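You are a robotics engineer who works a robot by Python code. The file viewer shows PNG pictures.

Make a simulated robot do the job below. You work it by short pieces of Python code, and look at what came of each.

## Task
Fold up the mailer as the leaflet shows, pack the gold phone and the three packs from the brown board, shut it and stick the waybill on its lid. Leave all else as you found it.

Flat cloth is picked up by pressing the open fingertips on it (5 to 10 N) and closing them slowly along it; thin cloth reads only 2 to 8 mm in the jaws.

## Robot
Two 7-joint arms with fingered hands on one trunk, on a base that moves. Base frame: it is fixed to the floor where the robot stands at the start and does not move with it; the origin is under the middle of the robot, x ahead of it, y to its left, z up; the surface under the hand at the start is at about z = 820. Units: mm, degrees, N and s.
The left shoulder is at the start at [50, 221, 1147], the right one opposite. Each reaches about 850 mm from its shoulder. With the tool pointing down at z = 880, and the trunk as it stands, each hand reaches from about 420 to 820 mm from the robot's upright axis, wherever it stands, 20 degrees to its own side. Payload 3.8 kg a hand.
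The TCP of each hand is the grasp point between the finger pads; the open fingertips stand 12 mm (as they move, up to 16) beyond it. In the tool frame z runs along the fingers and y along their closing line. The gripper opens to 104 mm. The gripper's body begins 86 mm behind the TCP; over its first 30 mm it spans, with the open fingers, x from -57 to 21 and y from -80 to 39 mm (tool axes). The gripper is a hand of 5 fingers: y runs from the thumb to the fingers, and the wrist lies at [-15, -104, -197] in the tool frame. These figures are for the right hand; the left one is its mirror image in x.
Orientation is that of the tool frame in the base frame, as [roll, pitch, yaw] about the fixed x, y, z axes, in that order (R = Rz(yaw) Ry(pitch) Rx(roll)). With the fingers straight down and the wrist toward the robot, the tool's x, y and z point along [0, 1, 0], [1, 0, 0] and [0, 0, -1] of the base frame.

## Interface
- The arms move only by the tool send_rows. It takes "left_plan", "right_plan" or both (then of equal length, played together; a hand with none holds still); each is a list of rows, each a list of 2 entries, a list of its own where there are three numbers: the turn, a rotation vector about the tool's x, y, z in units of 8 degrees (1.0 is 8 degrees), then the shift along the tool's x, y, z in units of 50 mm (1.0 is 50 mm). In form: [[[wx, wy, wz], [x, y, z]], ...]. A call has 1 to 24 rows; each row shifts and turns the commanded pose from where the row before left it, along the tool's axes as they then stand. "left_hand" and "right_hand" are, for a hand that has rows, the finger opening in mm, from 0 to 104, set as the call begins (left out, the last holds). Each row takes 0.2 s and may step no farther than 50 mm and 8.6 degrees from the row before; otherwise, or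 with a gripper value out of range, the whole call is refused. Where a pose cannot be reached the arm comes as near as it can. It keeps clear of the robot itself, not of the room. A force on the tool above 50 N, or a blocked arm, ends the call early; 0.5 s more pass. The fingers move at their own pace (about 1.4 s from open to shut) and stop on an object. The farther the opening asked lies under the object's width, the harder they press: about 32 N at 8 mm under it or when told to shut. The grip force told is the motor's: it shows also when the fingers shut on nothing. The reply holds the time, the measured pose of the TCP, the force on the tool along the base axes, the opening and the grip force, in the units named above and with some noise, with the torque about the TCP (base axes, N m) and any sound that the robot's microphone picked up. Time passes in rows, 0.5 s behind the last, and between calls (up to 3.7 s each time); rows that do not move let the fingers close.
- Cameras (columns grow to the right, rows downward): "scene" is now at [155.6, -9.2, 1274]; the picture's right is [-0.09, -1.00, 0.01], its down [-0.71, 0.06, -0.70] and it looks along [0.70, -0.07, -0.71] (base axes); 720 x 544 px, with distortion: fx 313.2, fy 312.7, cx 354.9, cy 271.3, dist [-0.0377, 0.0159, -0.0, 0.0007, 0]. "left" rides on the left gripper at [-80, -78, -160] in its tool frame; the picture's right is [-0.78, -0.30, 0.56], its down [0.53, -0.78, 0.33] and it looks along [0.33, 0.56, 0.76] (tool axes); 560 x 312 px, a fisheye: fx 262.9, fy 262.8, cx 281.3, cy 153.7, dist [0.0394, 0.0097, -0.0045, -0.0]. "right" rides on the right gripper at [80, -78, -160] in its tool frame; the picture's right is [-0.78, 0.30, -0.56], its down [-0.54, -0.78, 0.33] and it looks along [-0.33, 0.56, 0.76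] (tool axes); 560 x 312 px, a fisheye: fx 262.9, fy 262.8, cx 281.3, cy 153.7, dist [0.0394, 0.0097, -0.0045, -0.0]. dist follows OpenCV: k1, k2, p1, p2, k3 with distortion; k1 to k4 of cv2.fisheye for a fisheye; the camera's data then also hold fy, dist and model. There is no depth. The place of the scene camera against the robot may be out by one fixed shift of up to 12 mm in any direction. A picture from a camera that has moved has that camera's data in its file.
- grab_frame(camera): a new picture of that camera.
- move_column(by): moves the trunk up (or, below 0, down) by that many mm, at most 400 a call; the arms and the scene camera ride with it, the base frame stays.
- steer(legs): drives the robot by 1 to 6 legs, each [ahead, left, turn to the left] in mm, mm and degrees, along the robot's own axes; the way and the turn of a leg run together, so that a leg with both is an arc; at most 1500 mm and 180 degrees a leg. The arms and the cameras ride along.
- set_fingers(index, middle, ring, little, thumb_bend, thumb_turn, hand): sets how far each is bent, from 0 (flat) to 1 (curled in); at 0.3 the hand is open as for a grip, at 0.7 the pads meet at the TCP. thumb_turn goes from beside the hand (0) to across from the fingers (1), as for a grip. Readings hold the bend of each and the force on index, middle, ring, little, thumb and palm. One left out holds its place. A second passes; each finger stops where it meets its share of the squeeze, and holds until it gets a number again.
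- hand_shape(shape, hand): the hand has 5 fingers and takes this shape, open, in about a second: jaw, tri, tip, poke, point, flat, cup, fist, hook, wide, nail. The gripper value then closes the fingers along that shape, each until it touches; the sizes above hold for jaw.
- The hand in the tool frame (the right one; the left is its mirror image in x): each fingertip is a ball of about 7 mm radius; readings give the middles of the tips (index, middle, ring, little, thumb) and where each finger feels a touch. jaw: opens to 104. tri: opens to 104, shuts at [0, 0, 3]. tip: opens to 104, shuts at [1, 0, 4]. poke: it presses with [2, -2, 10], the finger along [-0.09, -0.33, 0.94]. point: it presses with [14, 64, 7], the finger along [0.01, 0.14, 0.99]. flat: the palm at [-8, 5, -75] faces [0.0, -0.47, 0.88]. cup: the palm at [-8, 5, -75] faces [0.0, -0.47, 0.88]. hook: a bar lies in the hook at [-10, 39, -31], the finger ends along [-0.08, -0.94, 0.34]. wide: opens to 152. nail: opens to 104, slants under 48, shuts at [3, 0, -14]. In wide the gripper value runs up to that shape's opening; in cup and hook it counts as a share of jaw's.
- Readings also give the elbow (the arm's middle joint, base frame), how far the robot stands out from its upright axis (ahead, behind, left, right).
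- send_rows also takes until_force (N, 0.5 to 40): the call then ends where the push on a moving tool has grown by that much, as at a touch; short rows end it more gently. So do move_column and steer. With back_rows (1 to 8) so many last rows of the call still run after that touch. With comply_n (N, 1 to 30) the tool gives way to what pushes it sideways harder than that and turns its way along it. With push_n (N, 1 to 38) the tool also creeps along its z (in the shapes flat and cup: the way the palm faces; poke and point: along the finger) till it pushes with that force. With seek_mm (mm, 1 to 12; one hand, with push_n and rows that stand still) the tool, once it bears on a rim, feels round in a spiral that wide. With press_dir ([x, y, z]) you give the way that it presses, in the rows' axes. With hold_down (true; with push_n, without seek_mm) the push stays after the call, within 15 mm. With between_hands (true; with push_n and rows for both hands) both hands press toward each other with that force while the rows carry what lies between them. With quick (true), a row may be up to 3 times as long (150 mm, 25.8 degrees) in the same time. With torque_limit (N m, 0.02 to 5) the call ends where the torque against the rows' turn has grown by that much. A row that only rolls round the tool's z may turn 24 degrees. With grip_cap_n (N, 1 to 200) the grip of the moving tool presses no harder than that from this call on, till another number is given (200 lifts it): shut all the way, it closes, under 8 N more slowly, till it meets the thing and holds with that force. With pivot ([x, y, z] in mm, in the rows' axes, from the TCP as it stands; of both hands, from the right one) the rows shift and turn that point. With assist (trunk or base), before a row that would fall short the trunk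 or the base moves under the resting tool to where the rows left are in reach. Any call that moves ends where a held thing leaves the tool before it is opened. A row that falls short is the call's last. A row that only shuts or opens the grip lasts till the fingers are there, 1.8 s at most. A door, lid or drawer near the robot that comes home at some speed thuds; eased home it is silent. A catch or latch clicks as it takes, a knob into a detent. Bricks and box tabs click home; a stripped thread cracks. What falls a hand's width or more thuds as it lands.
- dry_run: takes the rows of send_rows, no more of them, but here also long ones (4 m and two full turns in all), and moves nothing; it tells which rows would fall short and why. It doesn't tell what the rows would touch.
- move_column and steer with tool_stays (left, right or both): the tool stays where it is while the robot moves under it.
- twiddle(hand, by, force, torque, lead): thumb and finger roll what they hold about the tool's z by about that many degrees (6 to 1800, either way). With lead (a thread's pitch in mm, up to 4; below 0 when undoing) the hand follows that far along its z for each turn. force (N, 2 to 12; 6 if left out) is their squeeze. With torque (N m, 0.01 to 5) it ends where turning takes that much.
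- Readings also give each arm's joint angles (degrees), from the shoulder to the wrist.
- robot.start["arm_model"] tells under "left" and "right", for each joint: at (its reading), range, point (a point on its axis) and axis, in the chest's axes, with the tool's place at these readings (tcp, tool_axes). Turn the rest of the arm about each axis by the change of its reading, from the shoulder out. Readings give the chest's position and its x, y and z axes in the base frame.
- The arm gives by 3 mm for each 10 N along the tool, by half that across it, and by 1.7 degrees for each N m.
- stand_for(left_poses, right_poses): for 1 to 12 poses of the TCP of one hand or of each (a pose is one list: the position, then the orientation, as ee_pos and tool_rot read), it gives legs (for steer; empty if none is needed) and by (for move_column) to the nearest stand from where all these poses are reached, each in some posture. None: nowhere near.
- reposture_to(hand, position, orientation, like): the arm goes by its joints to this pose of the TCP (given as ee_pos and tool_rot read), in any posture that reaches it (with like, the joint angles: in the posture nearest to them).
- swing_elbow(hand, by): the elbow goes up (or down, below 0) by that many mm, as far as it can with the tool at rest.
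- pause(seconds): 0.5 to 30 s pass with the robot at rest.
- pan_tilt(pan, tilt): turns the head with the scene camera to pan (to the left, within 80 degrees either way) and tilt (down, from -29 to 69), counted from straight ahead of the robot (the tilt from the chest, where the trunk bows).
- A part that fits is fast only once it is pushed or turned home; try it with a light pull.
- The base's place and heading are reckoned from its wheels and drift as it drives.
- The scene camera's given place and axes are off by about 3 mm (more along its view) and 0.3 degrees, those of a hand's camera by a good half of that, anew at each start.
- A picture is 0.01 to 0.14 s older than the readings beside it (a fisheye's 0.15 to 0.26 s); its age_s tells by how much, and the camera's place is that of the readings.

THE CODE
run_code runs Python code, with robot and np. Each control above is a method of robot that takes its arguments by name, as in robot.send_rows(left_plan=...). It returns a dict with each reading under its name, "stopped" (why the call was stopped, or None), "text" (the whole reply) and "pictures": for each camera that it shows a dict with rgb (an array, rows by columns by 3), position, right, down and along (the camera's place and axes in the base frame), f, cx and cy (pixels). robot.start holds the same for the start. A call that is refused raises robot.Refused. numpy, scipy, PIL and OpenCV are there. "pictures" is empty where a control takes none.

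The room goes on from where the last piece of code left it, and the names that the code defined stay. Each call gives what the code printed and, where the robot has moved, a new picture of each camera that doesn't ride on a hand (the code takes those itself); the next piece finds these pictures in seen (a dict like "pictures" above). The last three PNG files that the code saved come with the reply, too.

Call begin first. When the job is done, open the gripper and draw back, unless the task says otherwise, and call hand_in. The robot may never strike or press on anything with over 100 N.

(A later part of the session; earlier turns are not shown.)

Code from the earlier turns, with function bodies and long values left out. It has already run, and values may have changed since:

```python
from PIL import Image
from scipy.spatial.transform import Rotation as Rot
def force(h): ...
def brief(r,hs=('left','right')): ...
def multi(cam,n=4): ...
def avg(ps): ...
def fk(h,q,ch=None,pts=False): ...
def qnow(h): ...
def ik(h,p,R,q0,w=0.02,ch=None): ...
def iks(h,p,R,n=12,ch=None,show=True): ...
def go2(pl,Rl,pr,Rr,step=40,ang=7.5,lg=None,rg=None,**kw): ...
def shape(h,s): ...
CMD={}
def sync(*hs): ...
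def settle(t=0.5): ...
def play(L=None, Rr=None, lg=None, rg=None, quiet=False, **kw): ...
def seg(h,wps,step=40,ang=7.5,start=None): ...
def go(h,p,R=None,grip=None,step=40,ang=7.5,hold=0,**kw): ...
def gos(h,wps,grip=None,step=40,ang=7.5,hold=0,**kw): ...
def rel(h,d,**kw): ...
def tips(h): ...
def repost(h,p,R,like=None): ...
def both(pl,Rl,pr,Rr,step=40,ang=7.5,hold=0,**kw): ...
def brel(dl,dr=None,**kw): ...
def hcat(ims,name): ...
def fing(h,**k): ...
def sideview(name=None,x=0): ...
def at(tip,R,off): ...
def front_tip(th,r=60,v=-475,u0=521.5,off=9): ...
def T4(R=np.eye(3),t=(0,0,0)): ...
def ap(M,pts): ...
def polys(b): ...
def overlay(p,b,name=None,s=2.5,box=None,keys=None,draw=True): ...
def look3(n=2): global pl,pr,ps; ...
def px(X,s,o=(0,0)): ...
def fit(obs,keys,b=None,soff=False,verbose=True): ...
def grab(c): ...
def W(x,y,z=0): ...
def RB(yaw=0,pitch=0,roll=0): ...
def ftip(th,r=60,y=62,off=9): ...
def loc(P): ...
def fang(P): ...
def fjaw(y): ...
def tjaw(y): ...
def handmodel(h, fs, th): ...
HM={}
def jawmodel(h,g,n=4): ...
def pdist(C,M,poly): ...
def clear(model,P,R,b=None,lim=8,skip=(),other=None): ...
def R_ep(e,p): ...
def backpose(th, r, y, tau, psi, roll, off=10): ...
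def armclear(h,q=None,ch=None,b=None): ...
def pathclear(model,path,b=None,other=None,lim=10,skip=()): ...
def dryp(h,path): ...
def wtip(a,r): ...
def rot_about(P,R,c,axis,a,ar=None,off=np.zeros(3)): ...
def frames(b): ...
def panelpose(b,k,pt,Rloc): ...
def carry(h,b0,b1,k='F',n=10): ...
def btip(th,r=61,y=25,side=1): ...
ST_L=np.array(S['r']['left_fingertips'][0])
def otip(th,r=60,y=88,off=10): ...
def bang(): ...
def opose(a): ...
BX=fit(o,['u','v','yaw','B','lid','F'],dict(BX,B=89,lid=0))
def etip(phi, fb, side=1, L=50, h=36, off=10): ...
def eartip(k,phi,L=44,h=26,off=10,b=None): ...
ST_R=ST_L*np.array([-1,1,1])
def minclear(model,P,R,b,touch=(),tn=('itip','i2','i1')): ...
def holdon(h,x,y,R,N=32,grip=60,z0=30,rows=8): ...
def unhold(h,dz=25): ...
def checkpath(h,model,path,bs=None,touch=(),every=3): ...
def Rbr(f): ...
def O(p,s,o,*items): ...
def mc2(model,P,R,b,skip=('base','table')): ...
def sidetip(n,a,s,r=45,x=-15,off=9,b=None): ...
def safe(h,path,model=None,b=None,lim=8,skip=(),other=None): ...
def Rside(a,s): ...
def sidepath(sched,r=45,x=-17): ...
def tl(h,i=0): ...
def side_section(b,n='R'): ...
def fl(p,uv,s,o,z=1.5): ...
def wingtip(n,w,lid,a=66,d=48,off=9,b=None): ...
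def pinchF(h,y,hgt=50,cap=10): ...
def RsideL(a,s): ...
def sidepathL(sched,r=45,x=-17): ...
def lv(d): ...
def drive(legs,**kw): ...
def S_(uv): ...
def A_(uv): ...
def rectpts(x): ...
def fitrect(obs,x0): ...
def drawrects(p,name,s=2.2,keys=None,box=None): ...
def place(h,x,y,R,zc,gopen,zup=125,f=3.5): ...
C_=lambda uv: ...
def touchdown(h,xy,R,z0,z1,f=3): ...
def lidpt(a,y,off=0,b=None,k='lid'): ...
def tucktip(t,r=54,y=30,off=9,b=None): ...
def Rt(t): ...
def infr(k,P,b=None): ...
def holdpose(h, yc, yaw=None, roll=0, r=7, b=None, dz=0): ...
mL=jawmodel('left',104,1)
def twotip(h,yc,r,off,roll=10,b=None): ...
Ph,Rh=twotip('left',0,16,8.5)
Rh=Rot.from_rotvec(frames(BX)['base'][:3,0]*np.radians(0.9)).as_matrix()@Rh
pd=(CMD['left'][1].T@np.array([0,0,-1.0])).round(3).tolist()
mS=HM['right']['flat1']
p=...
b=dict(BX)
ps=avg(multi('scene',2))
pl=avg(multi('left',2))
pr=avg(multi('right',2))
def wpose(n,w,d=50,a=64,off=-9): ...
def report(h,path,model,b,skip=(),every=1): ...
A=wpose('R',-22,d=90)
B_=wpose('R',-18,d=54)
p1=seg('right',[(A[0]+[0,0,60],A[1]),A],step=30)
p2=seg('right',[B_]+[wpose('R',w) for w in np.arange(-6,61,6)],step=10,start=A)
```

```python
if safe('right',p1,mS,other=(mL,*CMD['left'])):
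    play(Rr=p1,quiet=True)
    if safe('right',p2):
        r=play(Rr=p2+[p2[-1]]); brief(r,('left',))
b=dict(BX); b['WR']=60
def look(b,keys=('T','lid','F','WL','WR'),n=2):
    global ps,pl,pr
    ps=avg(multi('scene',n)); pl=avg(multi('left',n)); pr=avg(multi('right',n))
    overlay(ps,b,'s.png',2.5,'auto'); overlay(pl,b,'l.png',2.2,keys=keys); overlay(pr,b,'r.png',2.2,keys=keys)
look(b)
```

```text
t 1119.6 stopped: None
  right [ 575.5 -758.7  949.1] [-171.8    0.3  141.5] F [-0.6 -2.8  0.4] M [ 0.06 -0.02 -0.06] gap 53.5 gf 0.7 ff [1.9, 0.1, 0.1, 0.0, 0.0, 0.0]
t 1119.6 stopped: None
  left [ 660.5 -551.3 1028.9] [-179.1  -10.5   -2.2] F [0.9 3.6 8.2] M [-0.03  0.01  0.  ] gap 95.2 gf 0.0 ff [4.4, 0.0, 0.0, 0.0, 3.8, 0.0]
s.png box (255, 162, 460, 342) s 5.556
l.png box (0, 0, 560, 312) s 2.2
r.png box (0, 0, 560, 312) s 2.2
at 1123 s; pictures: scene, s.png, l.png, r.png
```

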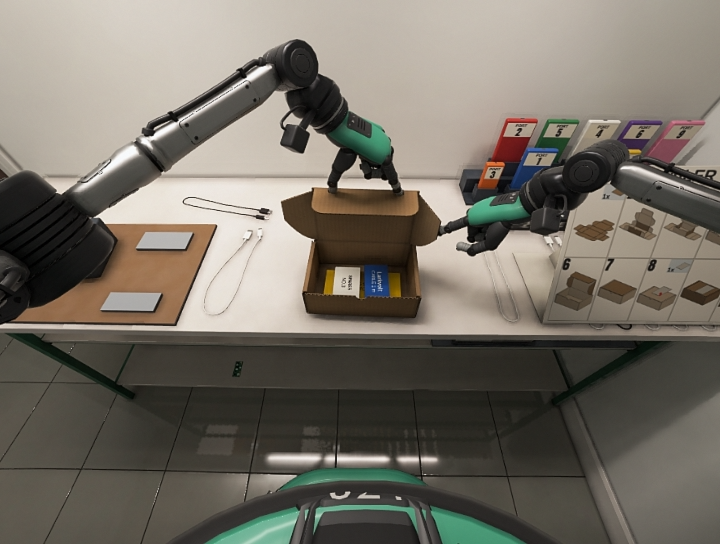

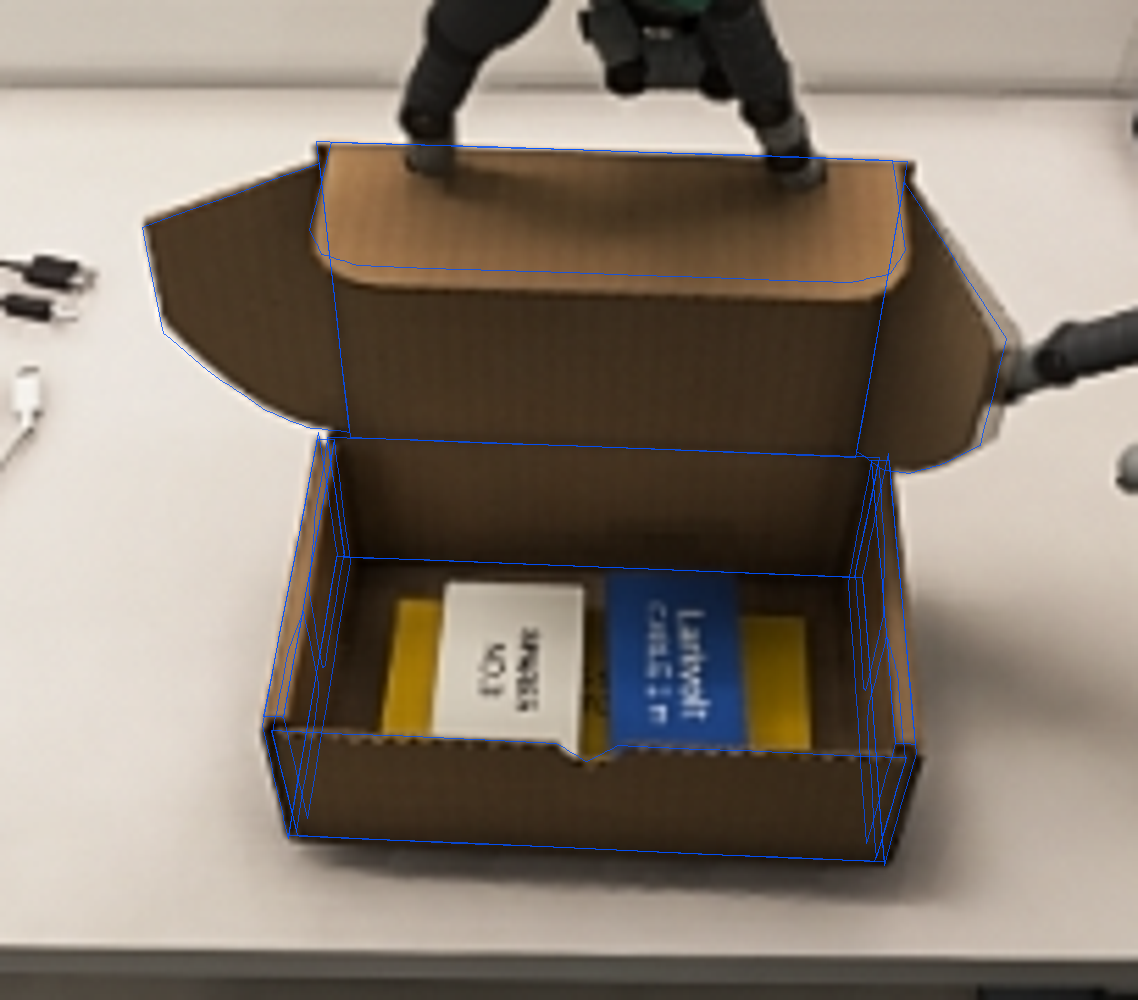

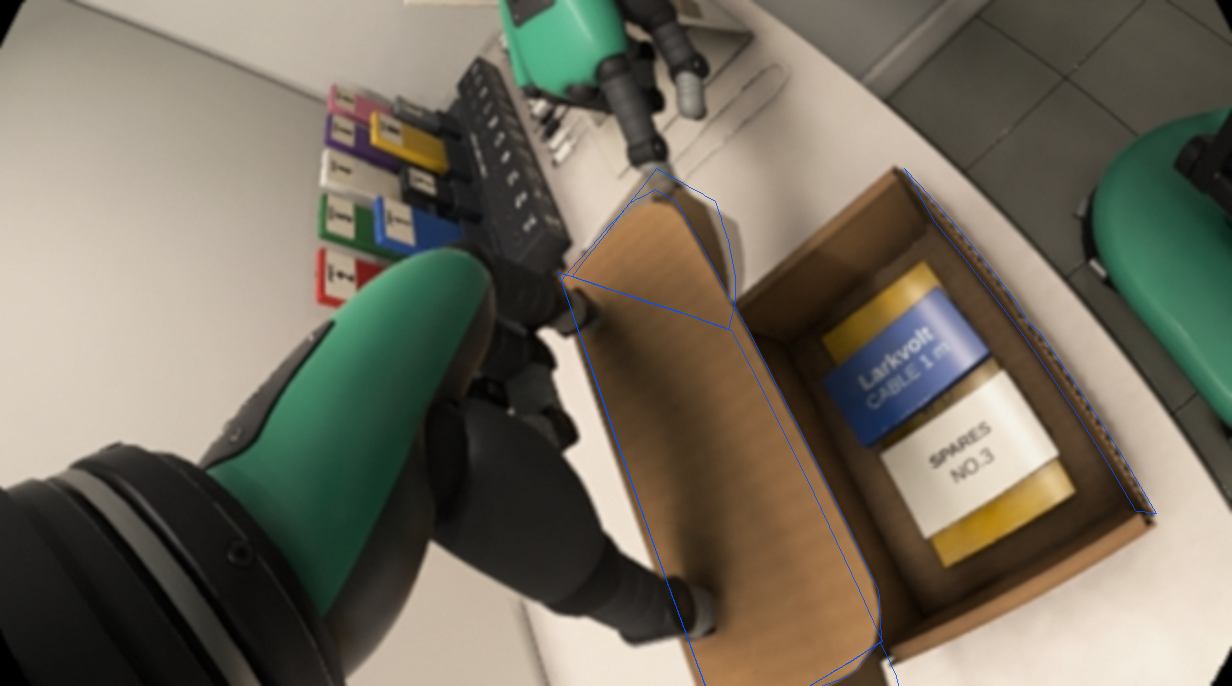

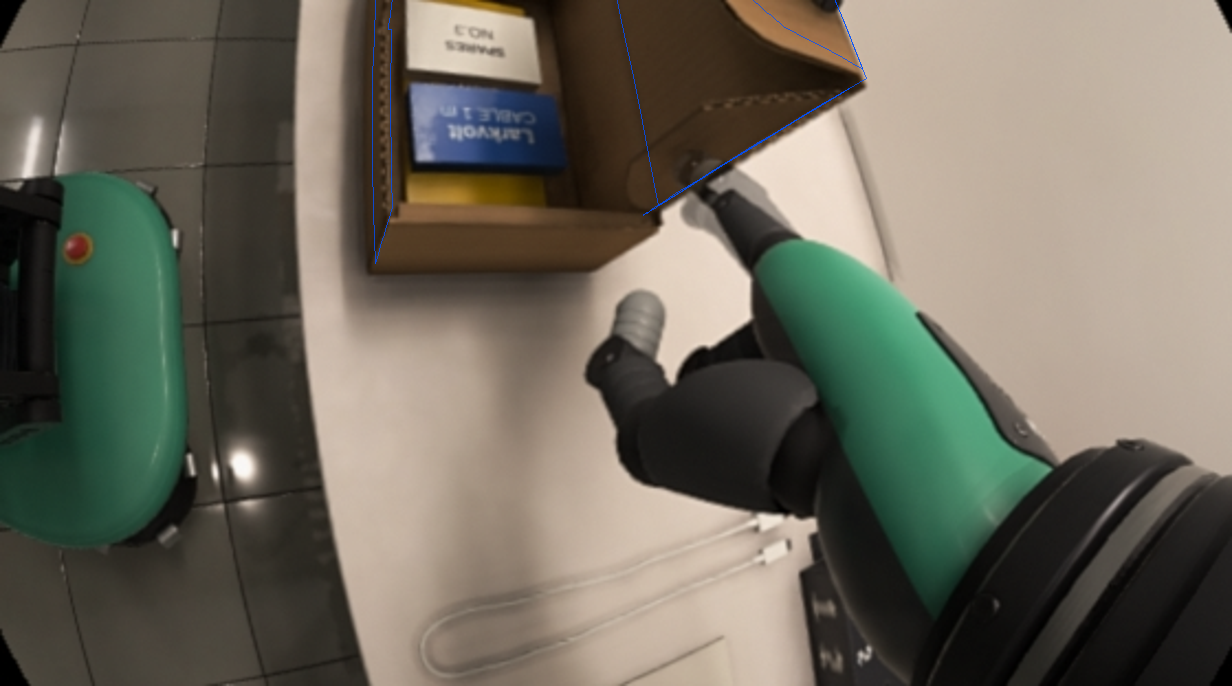

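```python
r=settle(0.5); brief(r); print(r['right_bend'],r['right_fingertips'][0],infr('WR',tips('right')[0],b).round(1))
look(b,n=1)
```

```text
t 1125.2 stopped: None
  left [ 659.4 -551.2 1029.6] [-179.1  -10.5   -2.3] F [-0.9  3.5  8.8] M [-0.    0.01 -0.11] gap 94.4 gf 0.0 ff [4.6, 0.1, 0.0, 0.1, 4.0, 0.0]
  right [ 575.4 -758.2  949.5] [-172.     0.3  141.7] F [ 0.4 -1.1  0.1] M [ 0.02  0.03 -0.11] gap 55.3 gf 0.1 ff [1.1, 0.0, 0.0, 0.1, 0.0, 0.1]
[0.0, 1.0, 1.0, 1.0, 0.98, 0.86] [5.7, 98.8, -28.6] [ 69.5 -41.4 -10.7]
s.png box (254, 162, 460, 342) s 5.556
l.png box (0, 0, 560, 312) s 2.2
r.png box (0, 0, 560, 312) s 2.2
at 1127 s; pictures: scene, s.png, l.png, r.png
```

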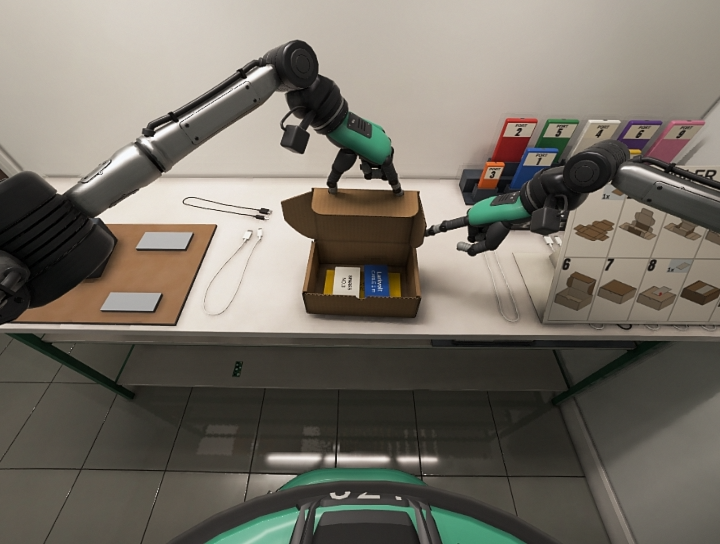

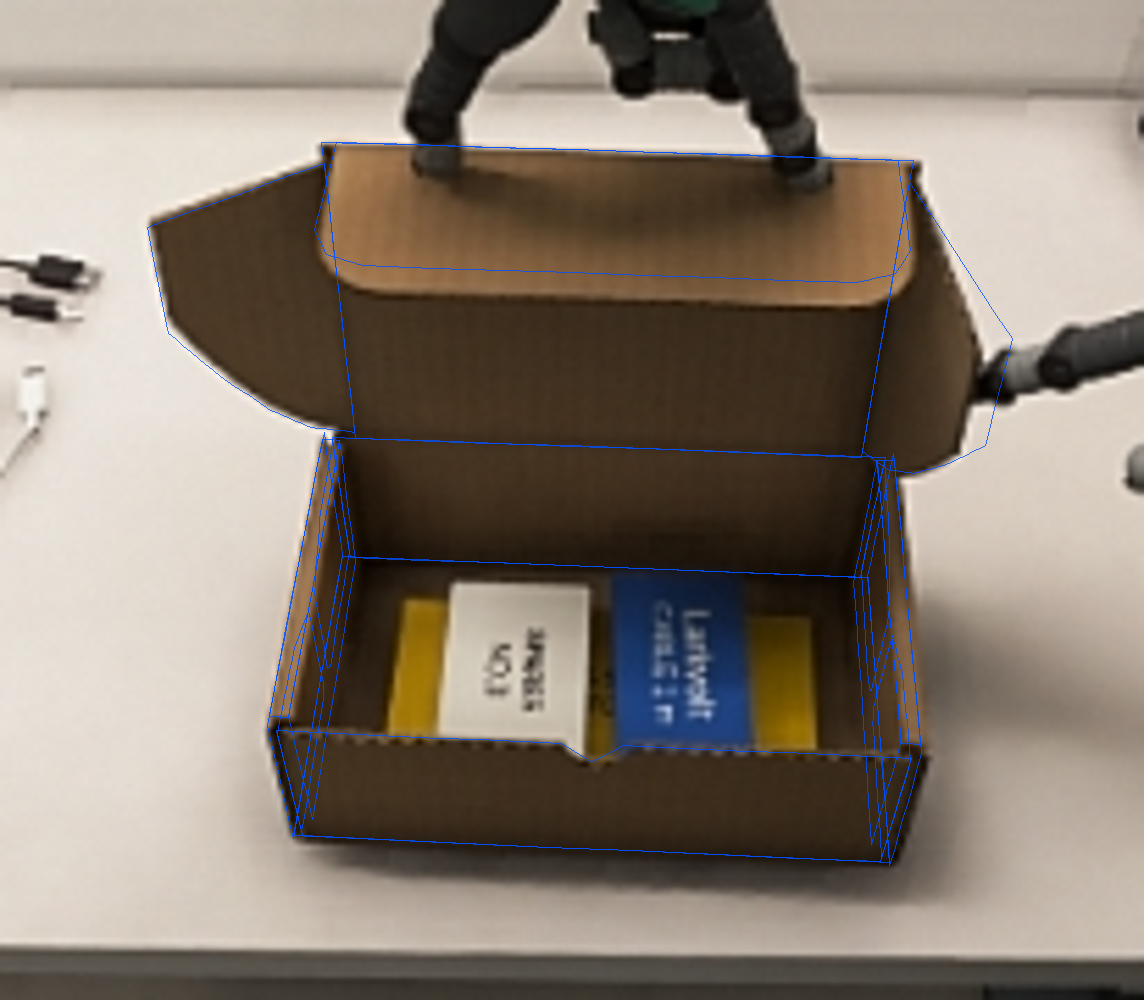

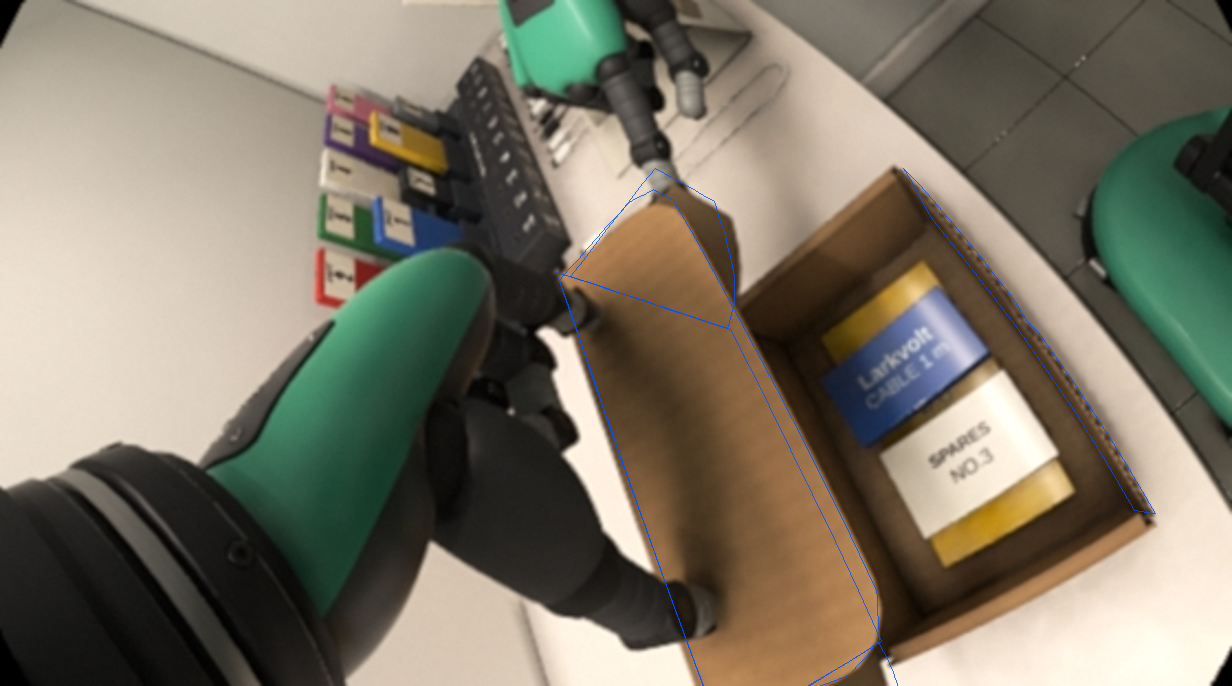

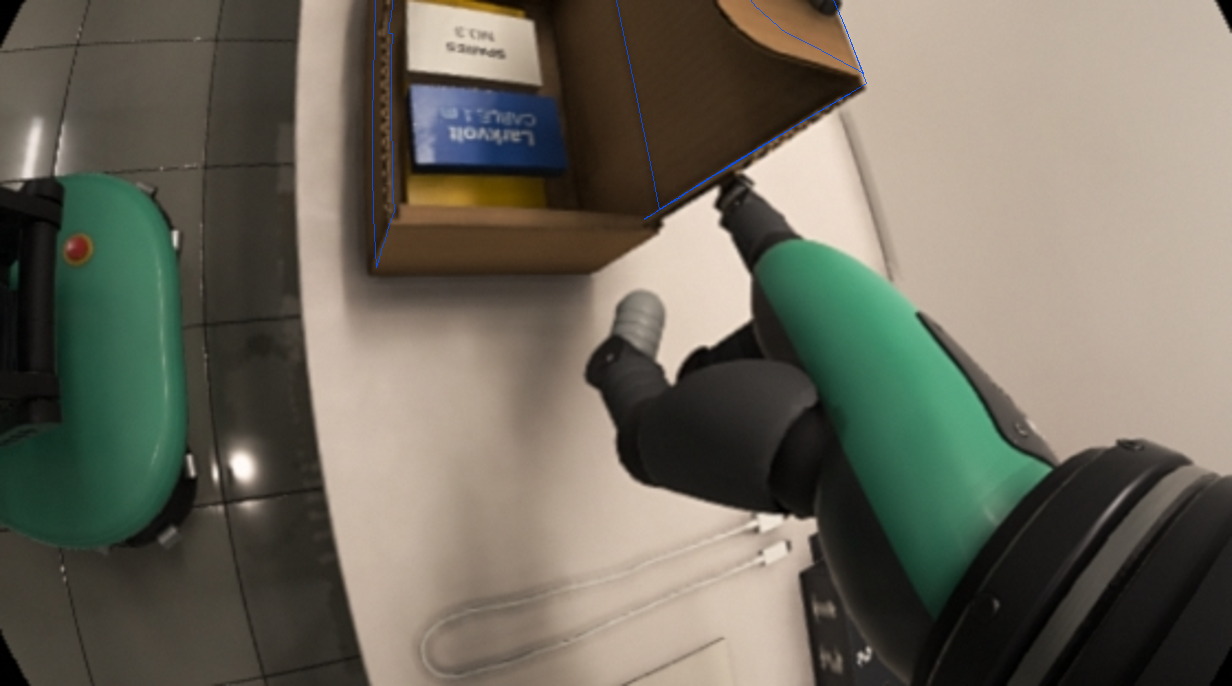

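```python
for i in range(6):
    r=settle(0.5); print(r['time_s'],r['right_bend'][0],r['right_fingertips'][0],r['right_finger forces'][0],force('right').round(1),force('left').round(1))
ims=[Image.fromarray(grab('scene')['rgb']).crop((390,170,490,270)).resize((400,400),Image.BICUBIC) for i in range(6)]
M=Image.new('RGB',(1200,800))
for i,im in enumerate(ims): M.paste(im,((i%3)*400,(i//3)*400))
M.save('m.png')
```

```text
1129.4 0.0 [20.7, 98.4, -29.5] 1.2 [-0.2 -0.9  0.2] [-0.6  2.7  7.2]
1130.2 0.01 [10.2, 94.7, -21.5] 0.8 [ 0.5 -0.8 -0.3] [-0.7  1.2  8.1]
1131.0 0.0 [4.2, 100.9, -32.8] 0.4 [0.9 0.4 0. ] [0.1 1.6 8.6]
1131.9 0.01 [20.6, 93.9, -23.1] 0.8 [ 0.2 -0.8 -0.1] [-0.2  2.6  7.6]
1132.7 0.0 [12.2, 95.9, -25.0] 1.0 [ 0.5 -2.5  0.1] [-0.4  2.8  8.3]
1133.5 0.0 [2.3, 99.6, -30.2] 0.0 [ 0.1 -0.1 -0.4] [-0.1  0.9  8.4]
at 1137 s; pictures: scene, m.png
```

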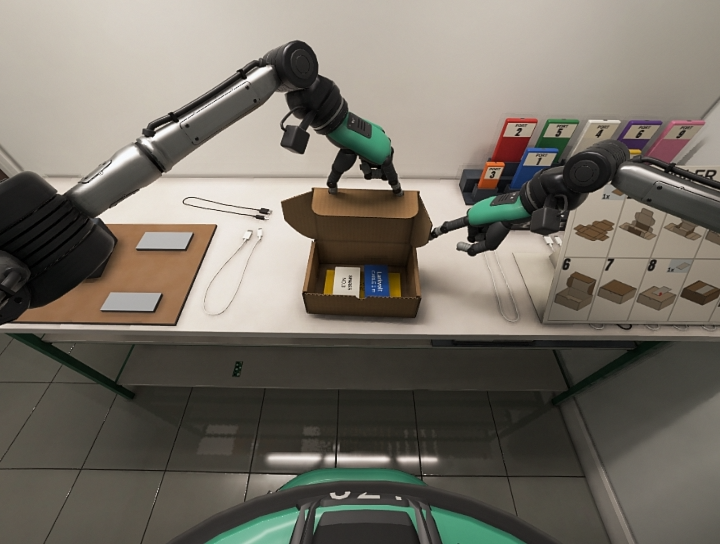

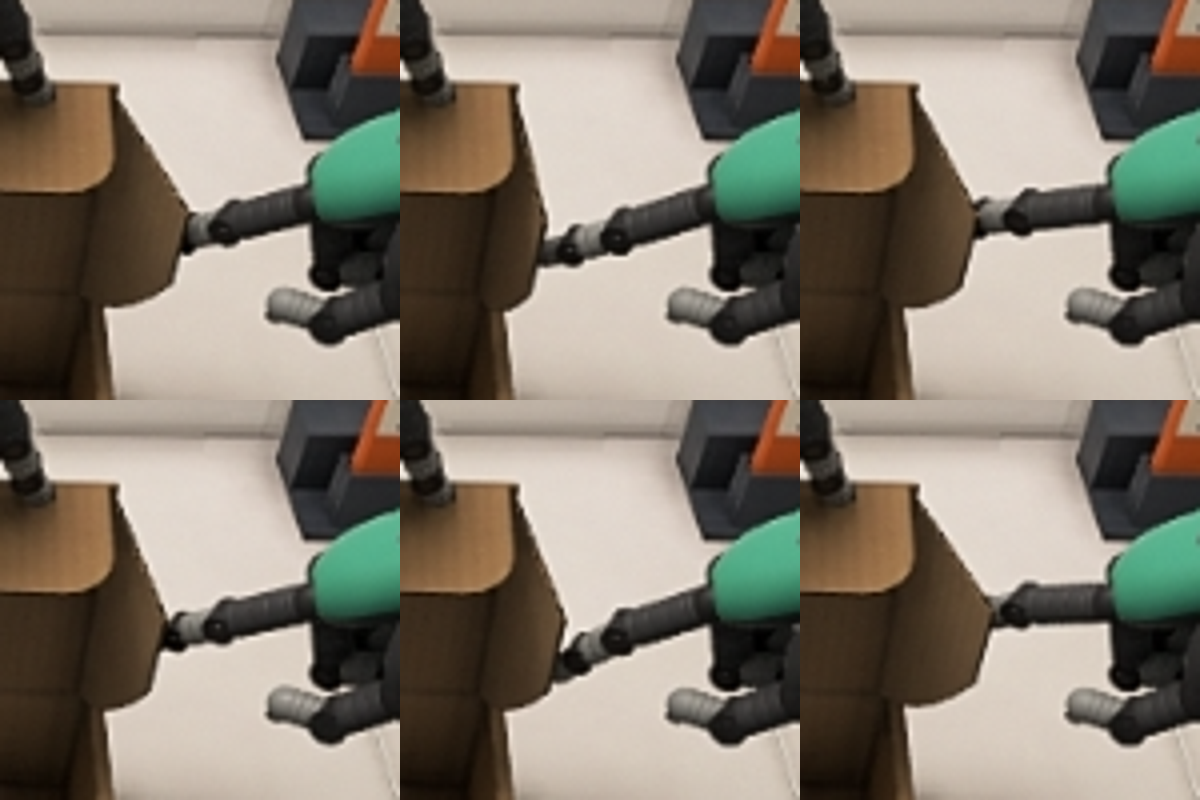

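```python
def wpose(n,w,d=50,a=64,off=-9,yaw=None,pitch=None,tip=None):
    s=1 if n=='R' else -1; f=np.clip(w/90,0,1)
    R=RB(s*((58-6*f) if yaw is None else yaw),(-15+10*f) if pitch is None else pitch)
    return at(wingtip(n,w,BX['lid'],a=a,d=d,off=off)[0],R,(ST_R if n=='R' else ST_L) if tip is None else tip)
p=seg('right',[wpose('R',w,d=54,yaw=54,pitch=-9) for w in (50,38,25,12)],step=10)
r=play(Rr=p+[p[-1]]*2); 
for i in range(3):
    r=settle(0.5); print(r['time_s'],r['right_bend'][0],r['right_fingertips'][0],r['right_finger forces'][0],force('right').round(1),force('left').round(1))
b['WR']=50; look(b,n=1)
```

```text
t 1140.8 stopped: None
  right [ 611.2 -783.   949.4] [-171.3    0.3  141.8] F [ 0.5 -0.5  1. ] M [-0.01 -0.03 -0.03] gap 51.3 gf 0.1 ff [0.1, 0.0, 0.1, 0.0, 0.0, 0.0]
1141.7 0.0 [11.9, 96.0, -25.5] 0.0 [1.  0.7 0.2] [-0.2  0.6  9.1]
1142.5 0.0 [11.9, 96.0, -25.5] 0.1 [ 0.8  0.9 -0.6] [0.  2.3 9.5]
1143.3 0.0 [11.9, 96.0, -25.5] 0.0 [-0.3 -0.6 -0.8] [-1.  -0.1  8.8]
s.png box (254, 160, 465, 341) s 5.525
l.png box (0, 0, 560, 312) s 2.2
r.png box (0, 0, 560, 312) s 2.2
at 1145 s; pictures: scene, s.png, l.png, r.png
```

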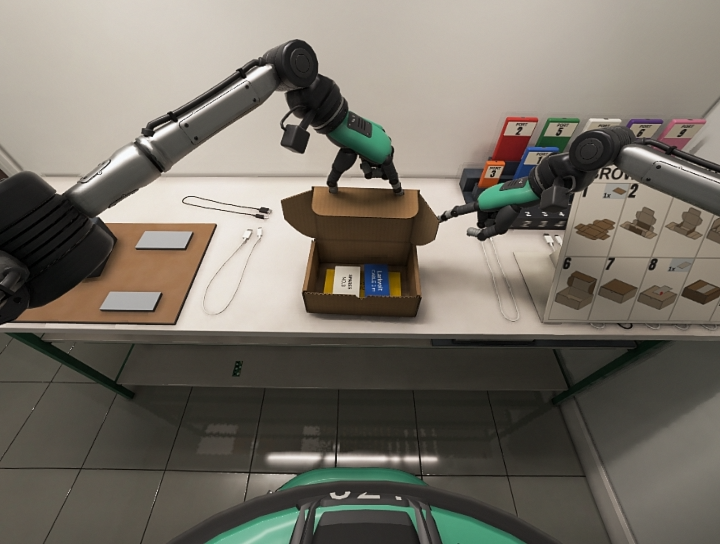

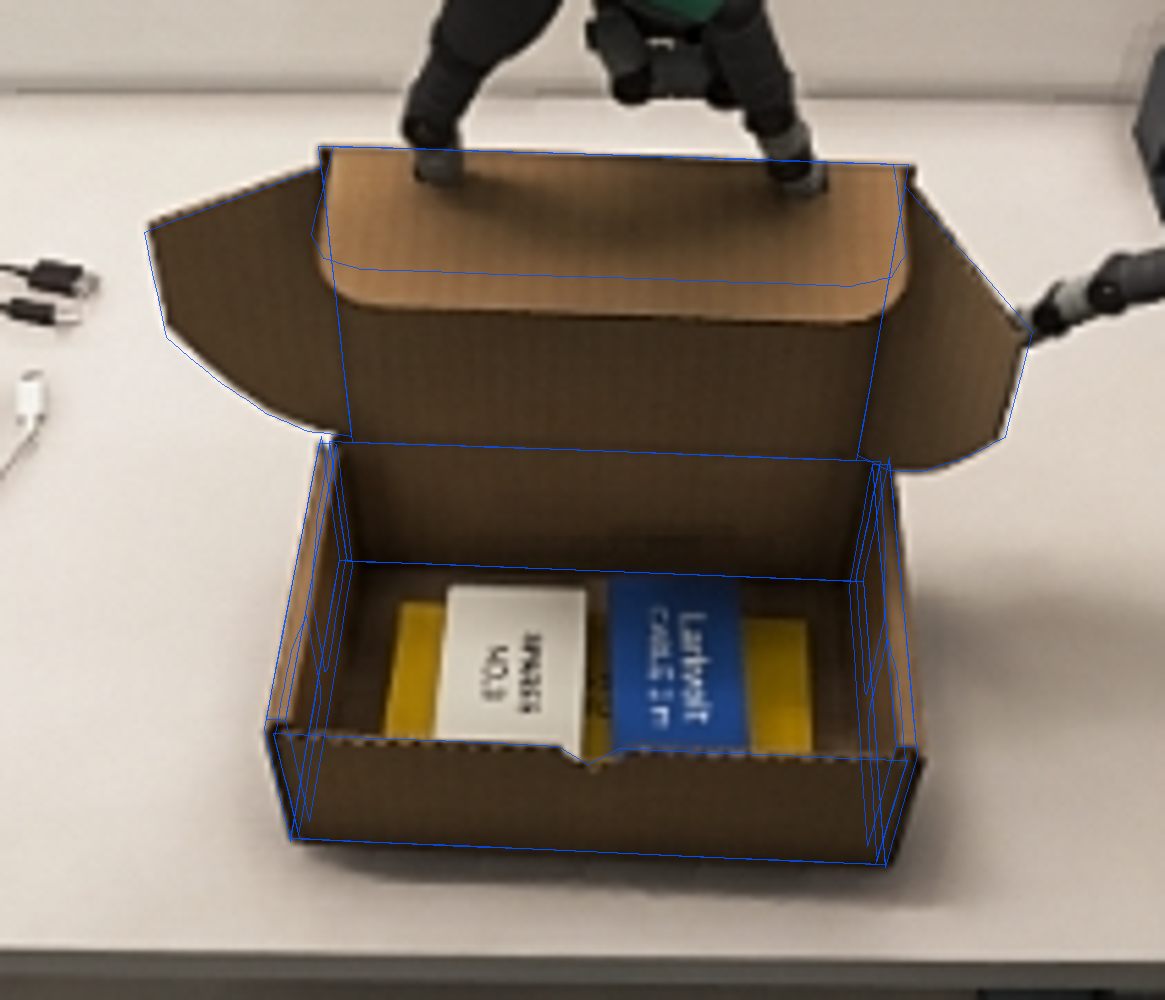

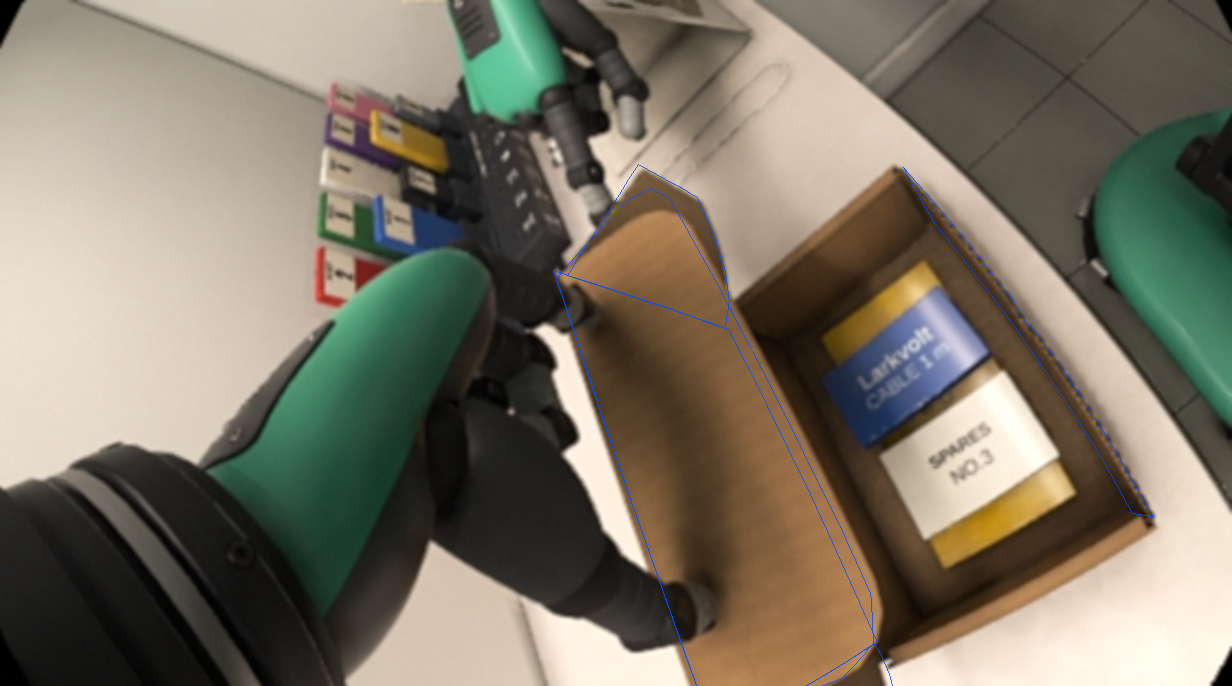

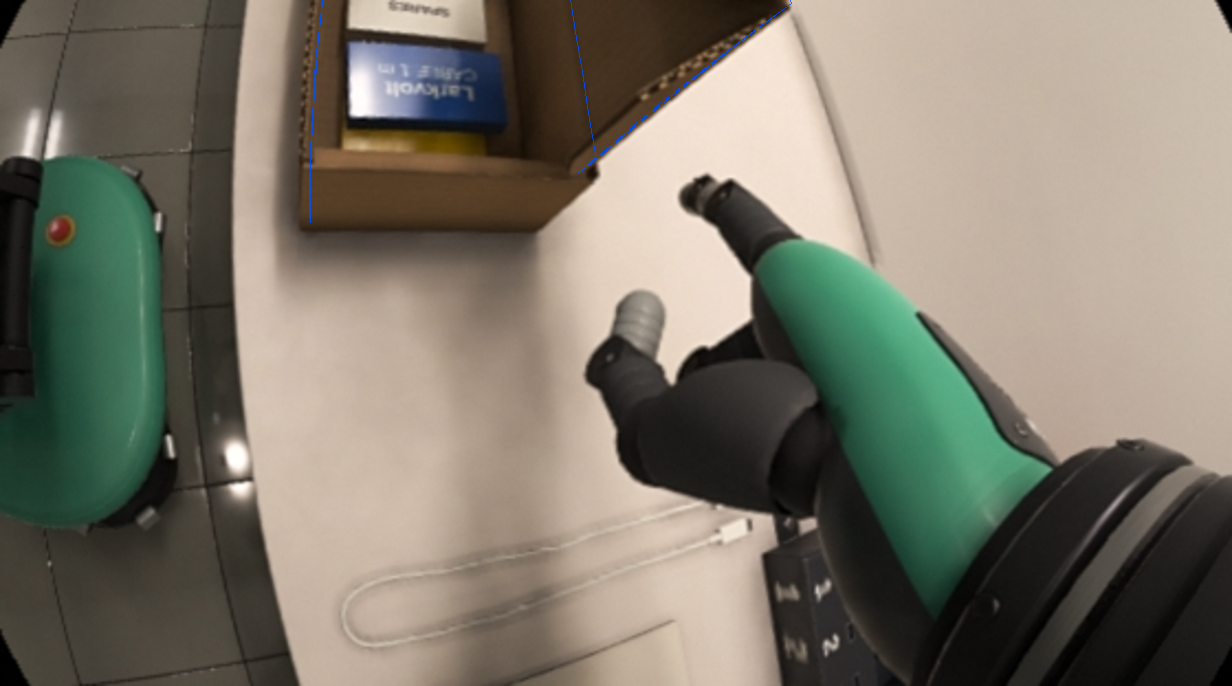

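```python
sync('left'); pd=(CMD['left'][1].T@np.array([0,0,-1.0])).round(3).tolist()
r=play(L=[CMD['left']]*4,push_n=7,hold_down=True,press_dir=pd)
def wp(w,off=-9): return wpose('R',w,d=48,yaw=np.interp(w,[12,70,130],[54,68,58]),pitch=np.interp(w,[12,70],[-9,-8]),off=off)
p=seg('right',[wp(w) for w in (24,36,46,54,62,70,78,86,94,101,108,108,100,90,80,70,58,46)],step=14)
report('right',p,mS,BX,skip=('WR',),every=2); print(len(p))
if safe('right',p,mS,skip=('WR',),other=(mL,*CMD['left'])):
    r=play(Rr=p+[p[-1]]); brief(r,('left',))
b['WR']=72; look(b,n=1)
```

```text
t 1147.9 stopped: None
  left [ 660.2 -551.  1027.7] [-179.1  -10.6   -2.1] F [-1.4  0.4  6.7] M [ 0.02  0.01 -0.03] gap 94.0 gf 0.1 ff [3.6, 0.0, 0.0, 0.0, 3.6, 0.0]
arm-leaflet (80, 0) joint margin 41 hand {'lid': (10, 'itip', 37), 'T': (10, 'i0', 34)}
18
t 1154.0 stopped: None
  right [ 599.1 -773.4  949.7] [-171.9    0.6  150.1] F [0.  0.  0.1] M [-0.03  0.01  0.  ] gap 51.3 gf 0.0 ff [0.0, 0.0, 0.0, 0.1, 0.0, 0.0]
t 1154.0 stopped: None
  left [ 660.1 -551.  1027.6] [-179.1  -10.6   -2.1] F [0.4 0.8 7.5] M [-0.08 -0.01  0.03] gap 92.9 gf 0.0 ff [4.3, 0.0, 0.0, 0.0, 3.1, 0.0]
s.png box (254, 161, 454, 341) s 5.556
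l.png box (0, 0, 560, 312) s 2.2
r.png box (0, 0, 560, 312) s 2.2
at 1156 s; pictures: scene, s.png, l.png, r.png
```

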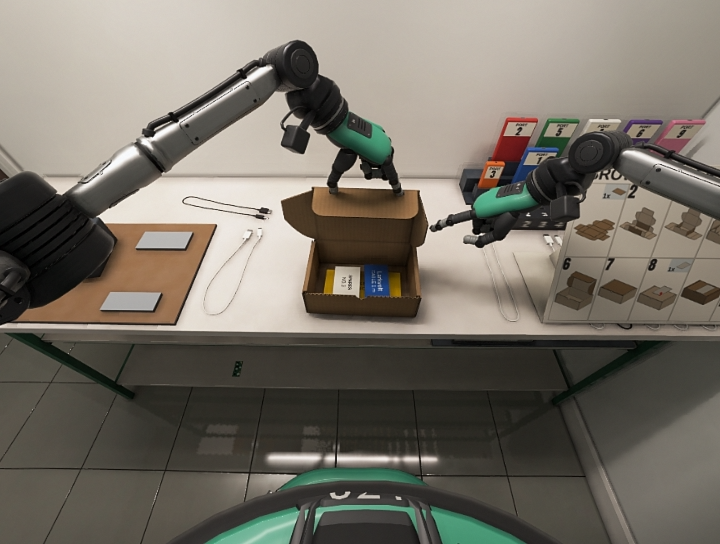

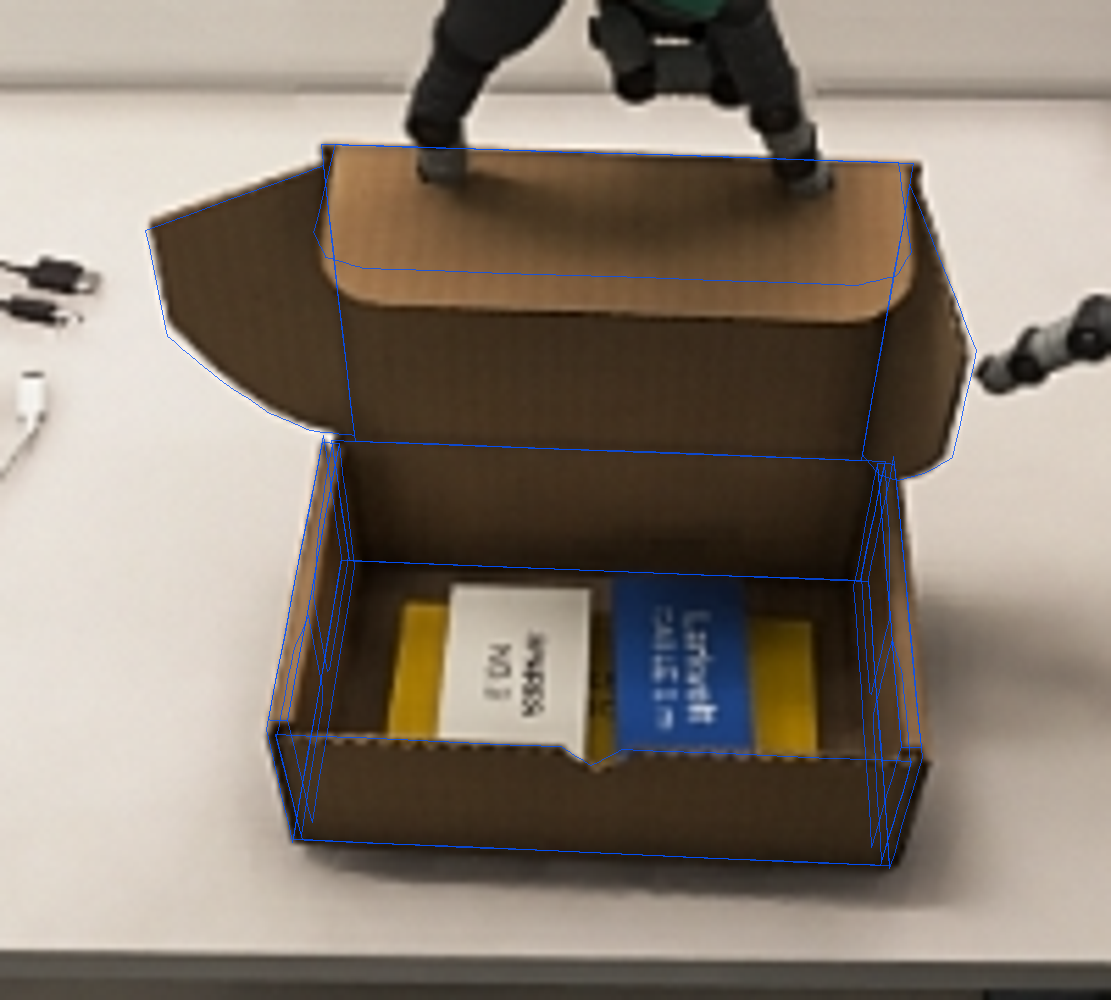

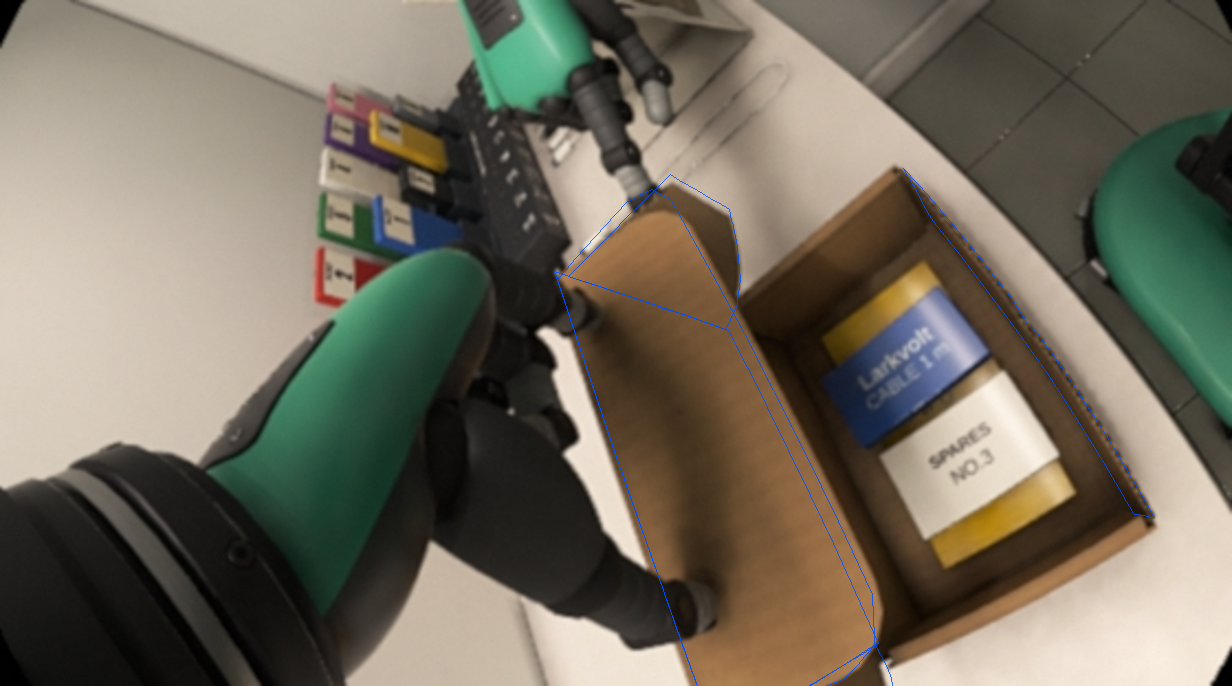

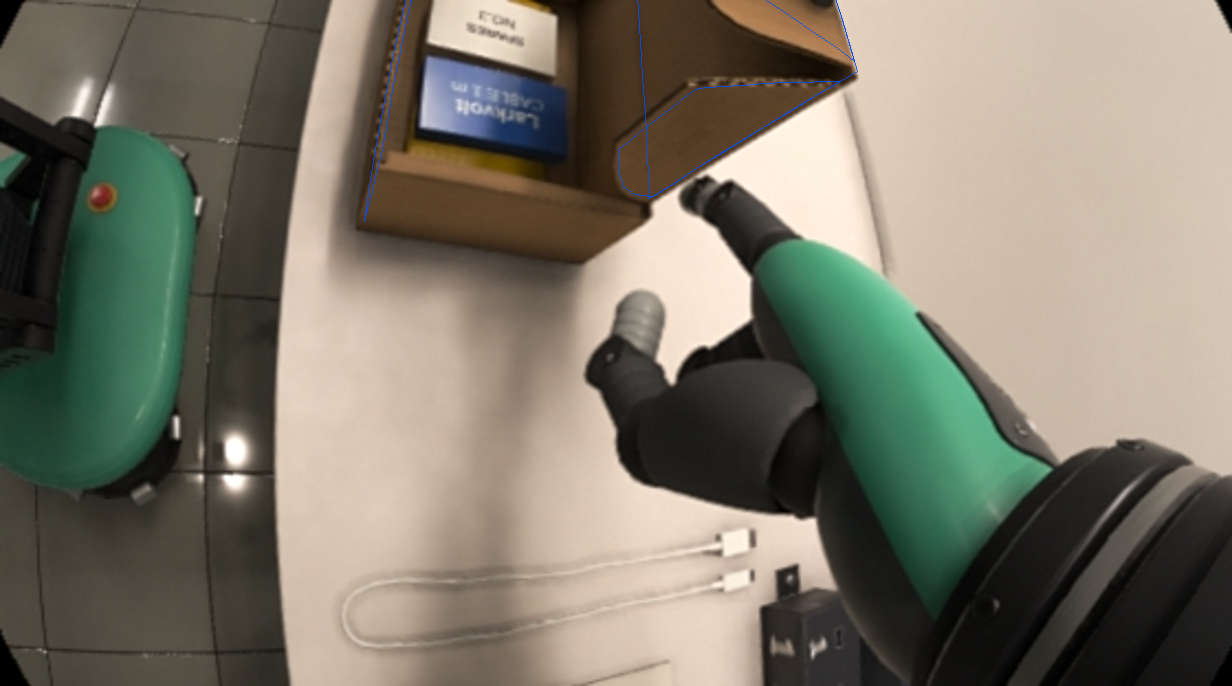

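```python
p=seg('right',[wp(w) for w in (58,68,76,84,92,100,107,113,119,124,124,116,106,96,86,76,66)],step=14)
report('right',p,mS,BX,skip=('WR',),every=1); print(len(p))
if safe('right',p,mS,skip=('WR',),other=(mL,*CMD['left'])):
    r=play(Rr=p+[p[-1]]); brief(r,('left',))
b['WR']=90; b['T']=100; look(b,n=1)
```

```text
arm-leaflet (83, 0) joint margin 40 hand {'lid': (9, 'itip', 34), 'T': (9, 'i0', 26)}
17
t 1162.1 stopped: None
  right [ 596.3 -764.7  948.4] [-172.4    0.4  154.7] F [-0.1 -0.4  0.2] M [ 0.   -0.01  0.04] gap 52.6 gf 0.0 ff [0.0, 0.0, 0.0, 0.0, 0.1, 0.0]
t 1162.1 stopped: None
  left [ 659.9 -551.2 1027.6] [-179.1  -10.6   -2.1] F [0.3 0.5 7.6] M [ 0.04 -0.01  0.  ] gap 93.8 gf 0.0 ff [3.7, 0.0, 0.0, 0.0, 3.7, 0.0]
s.png box (254, 162, 444, 342) s 5.556
l.png box (0, 0, 560, 312) s 2.2
r.png box (0, 0, 560, 312) s 2.2
at 1164 s; pictures: scene, s.png, l.png, r.png
```

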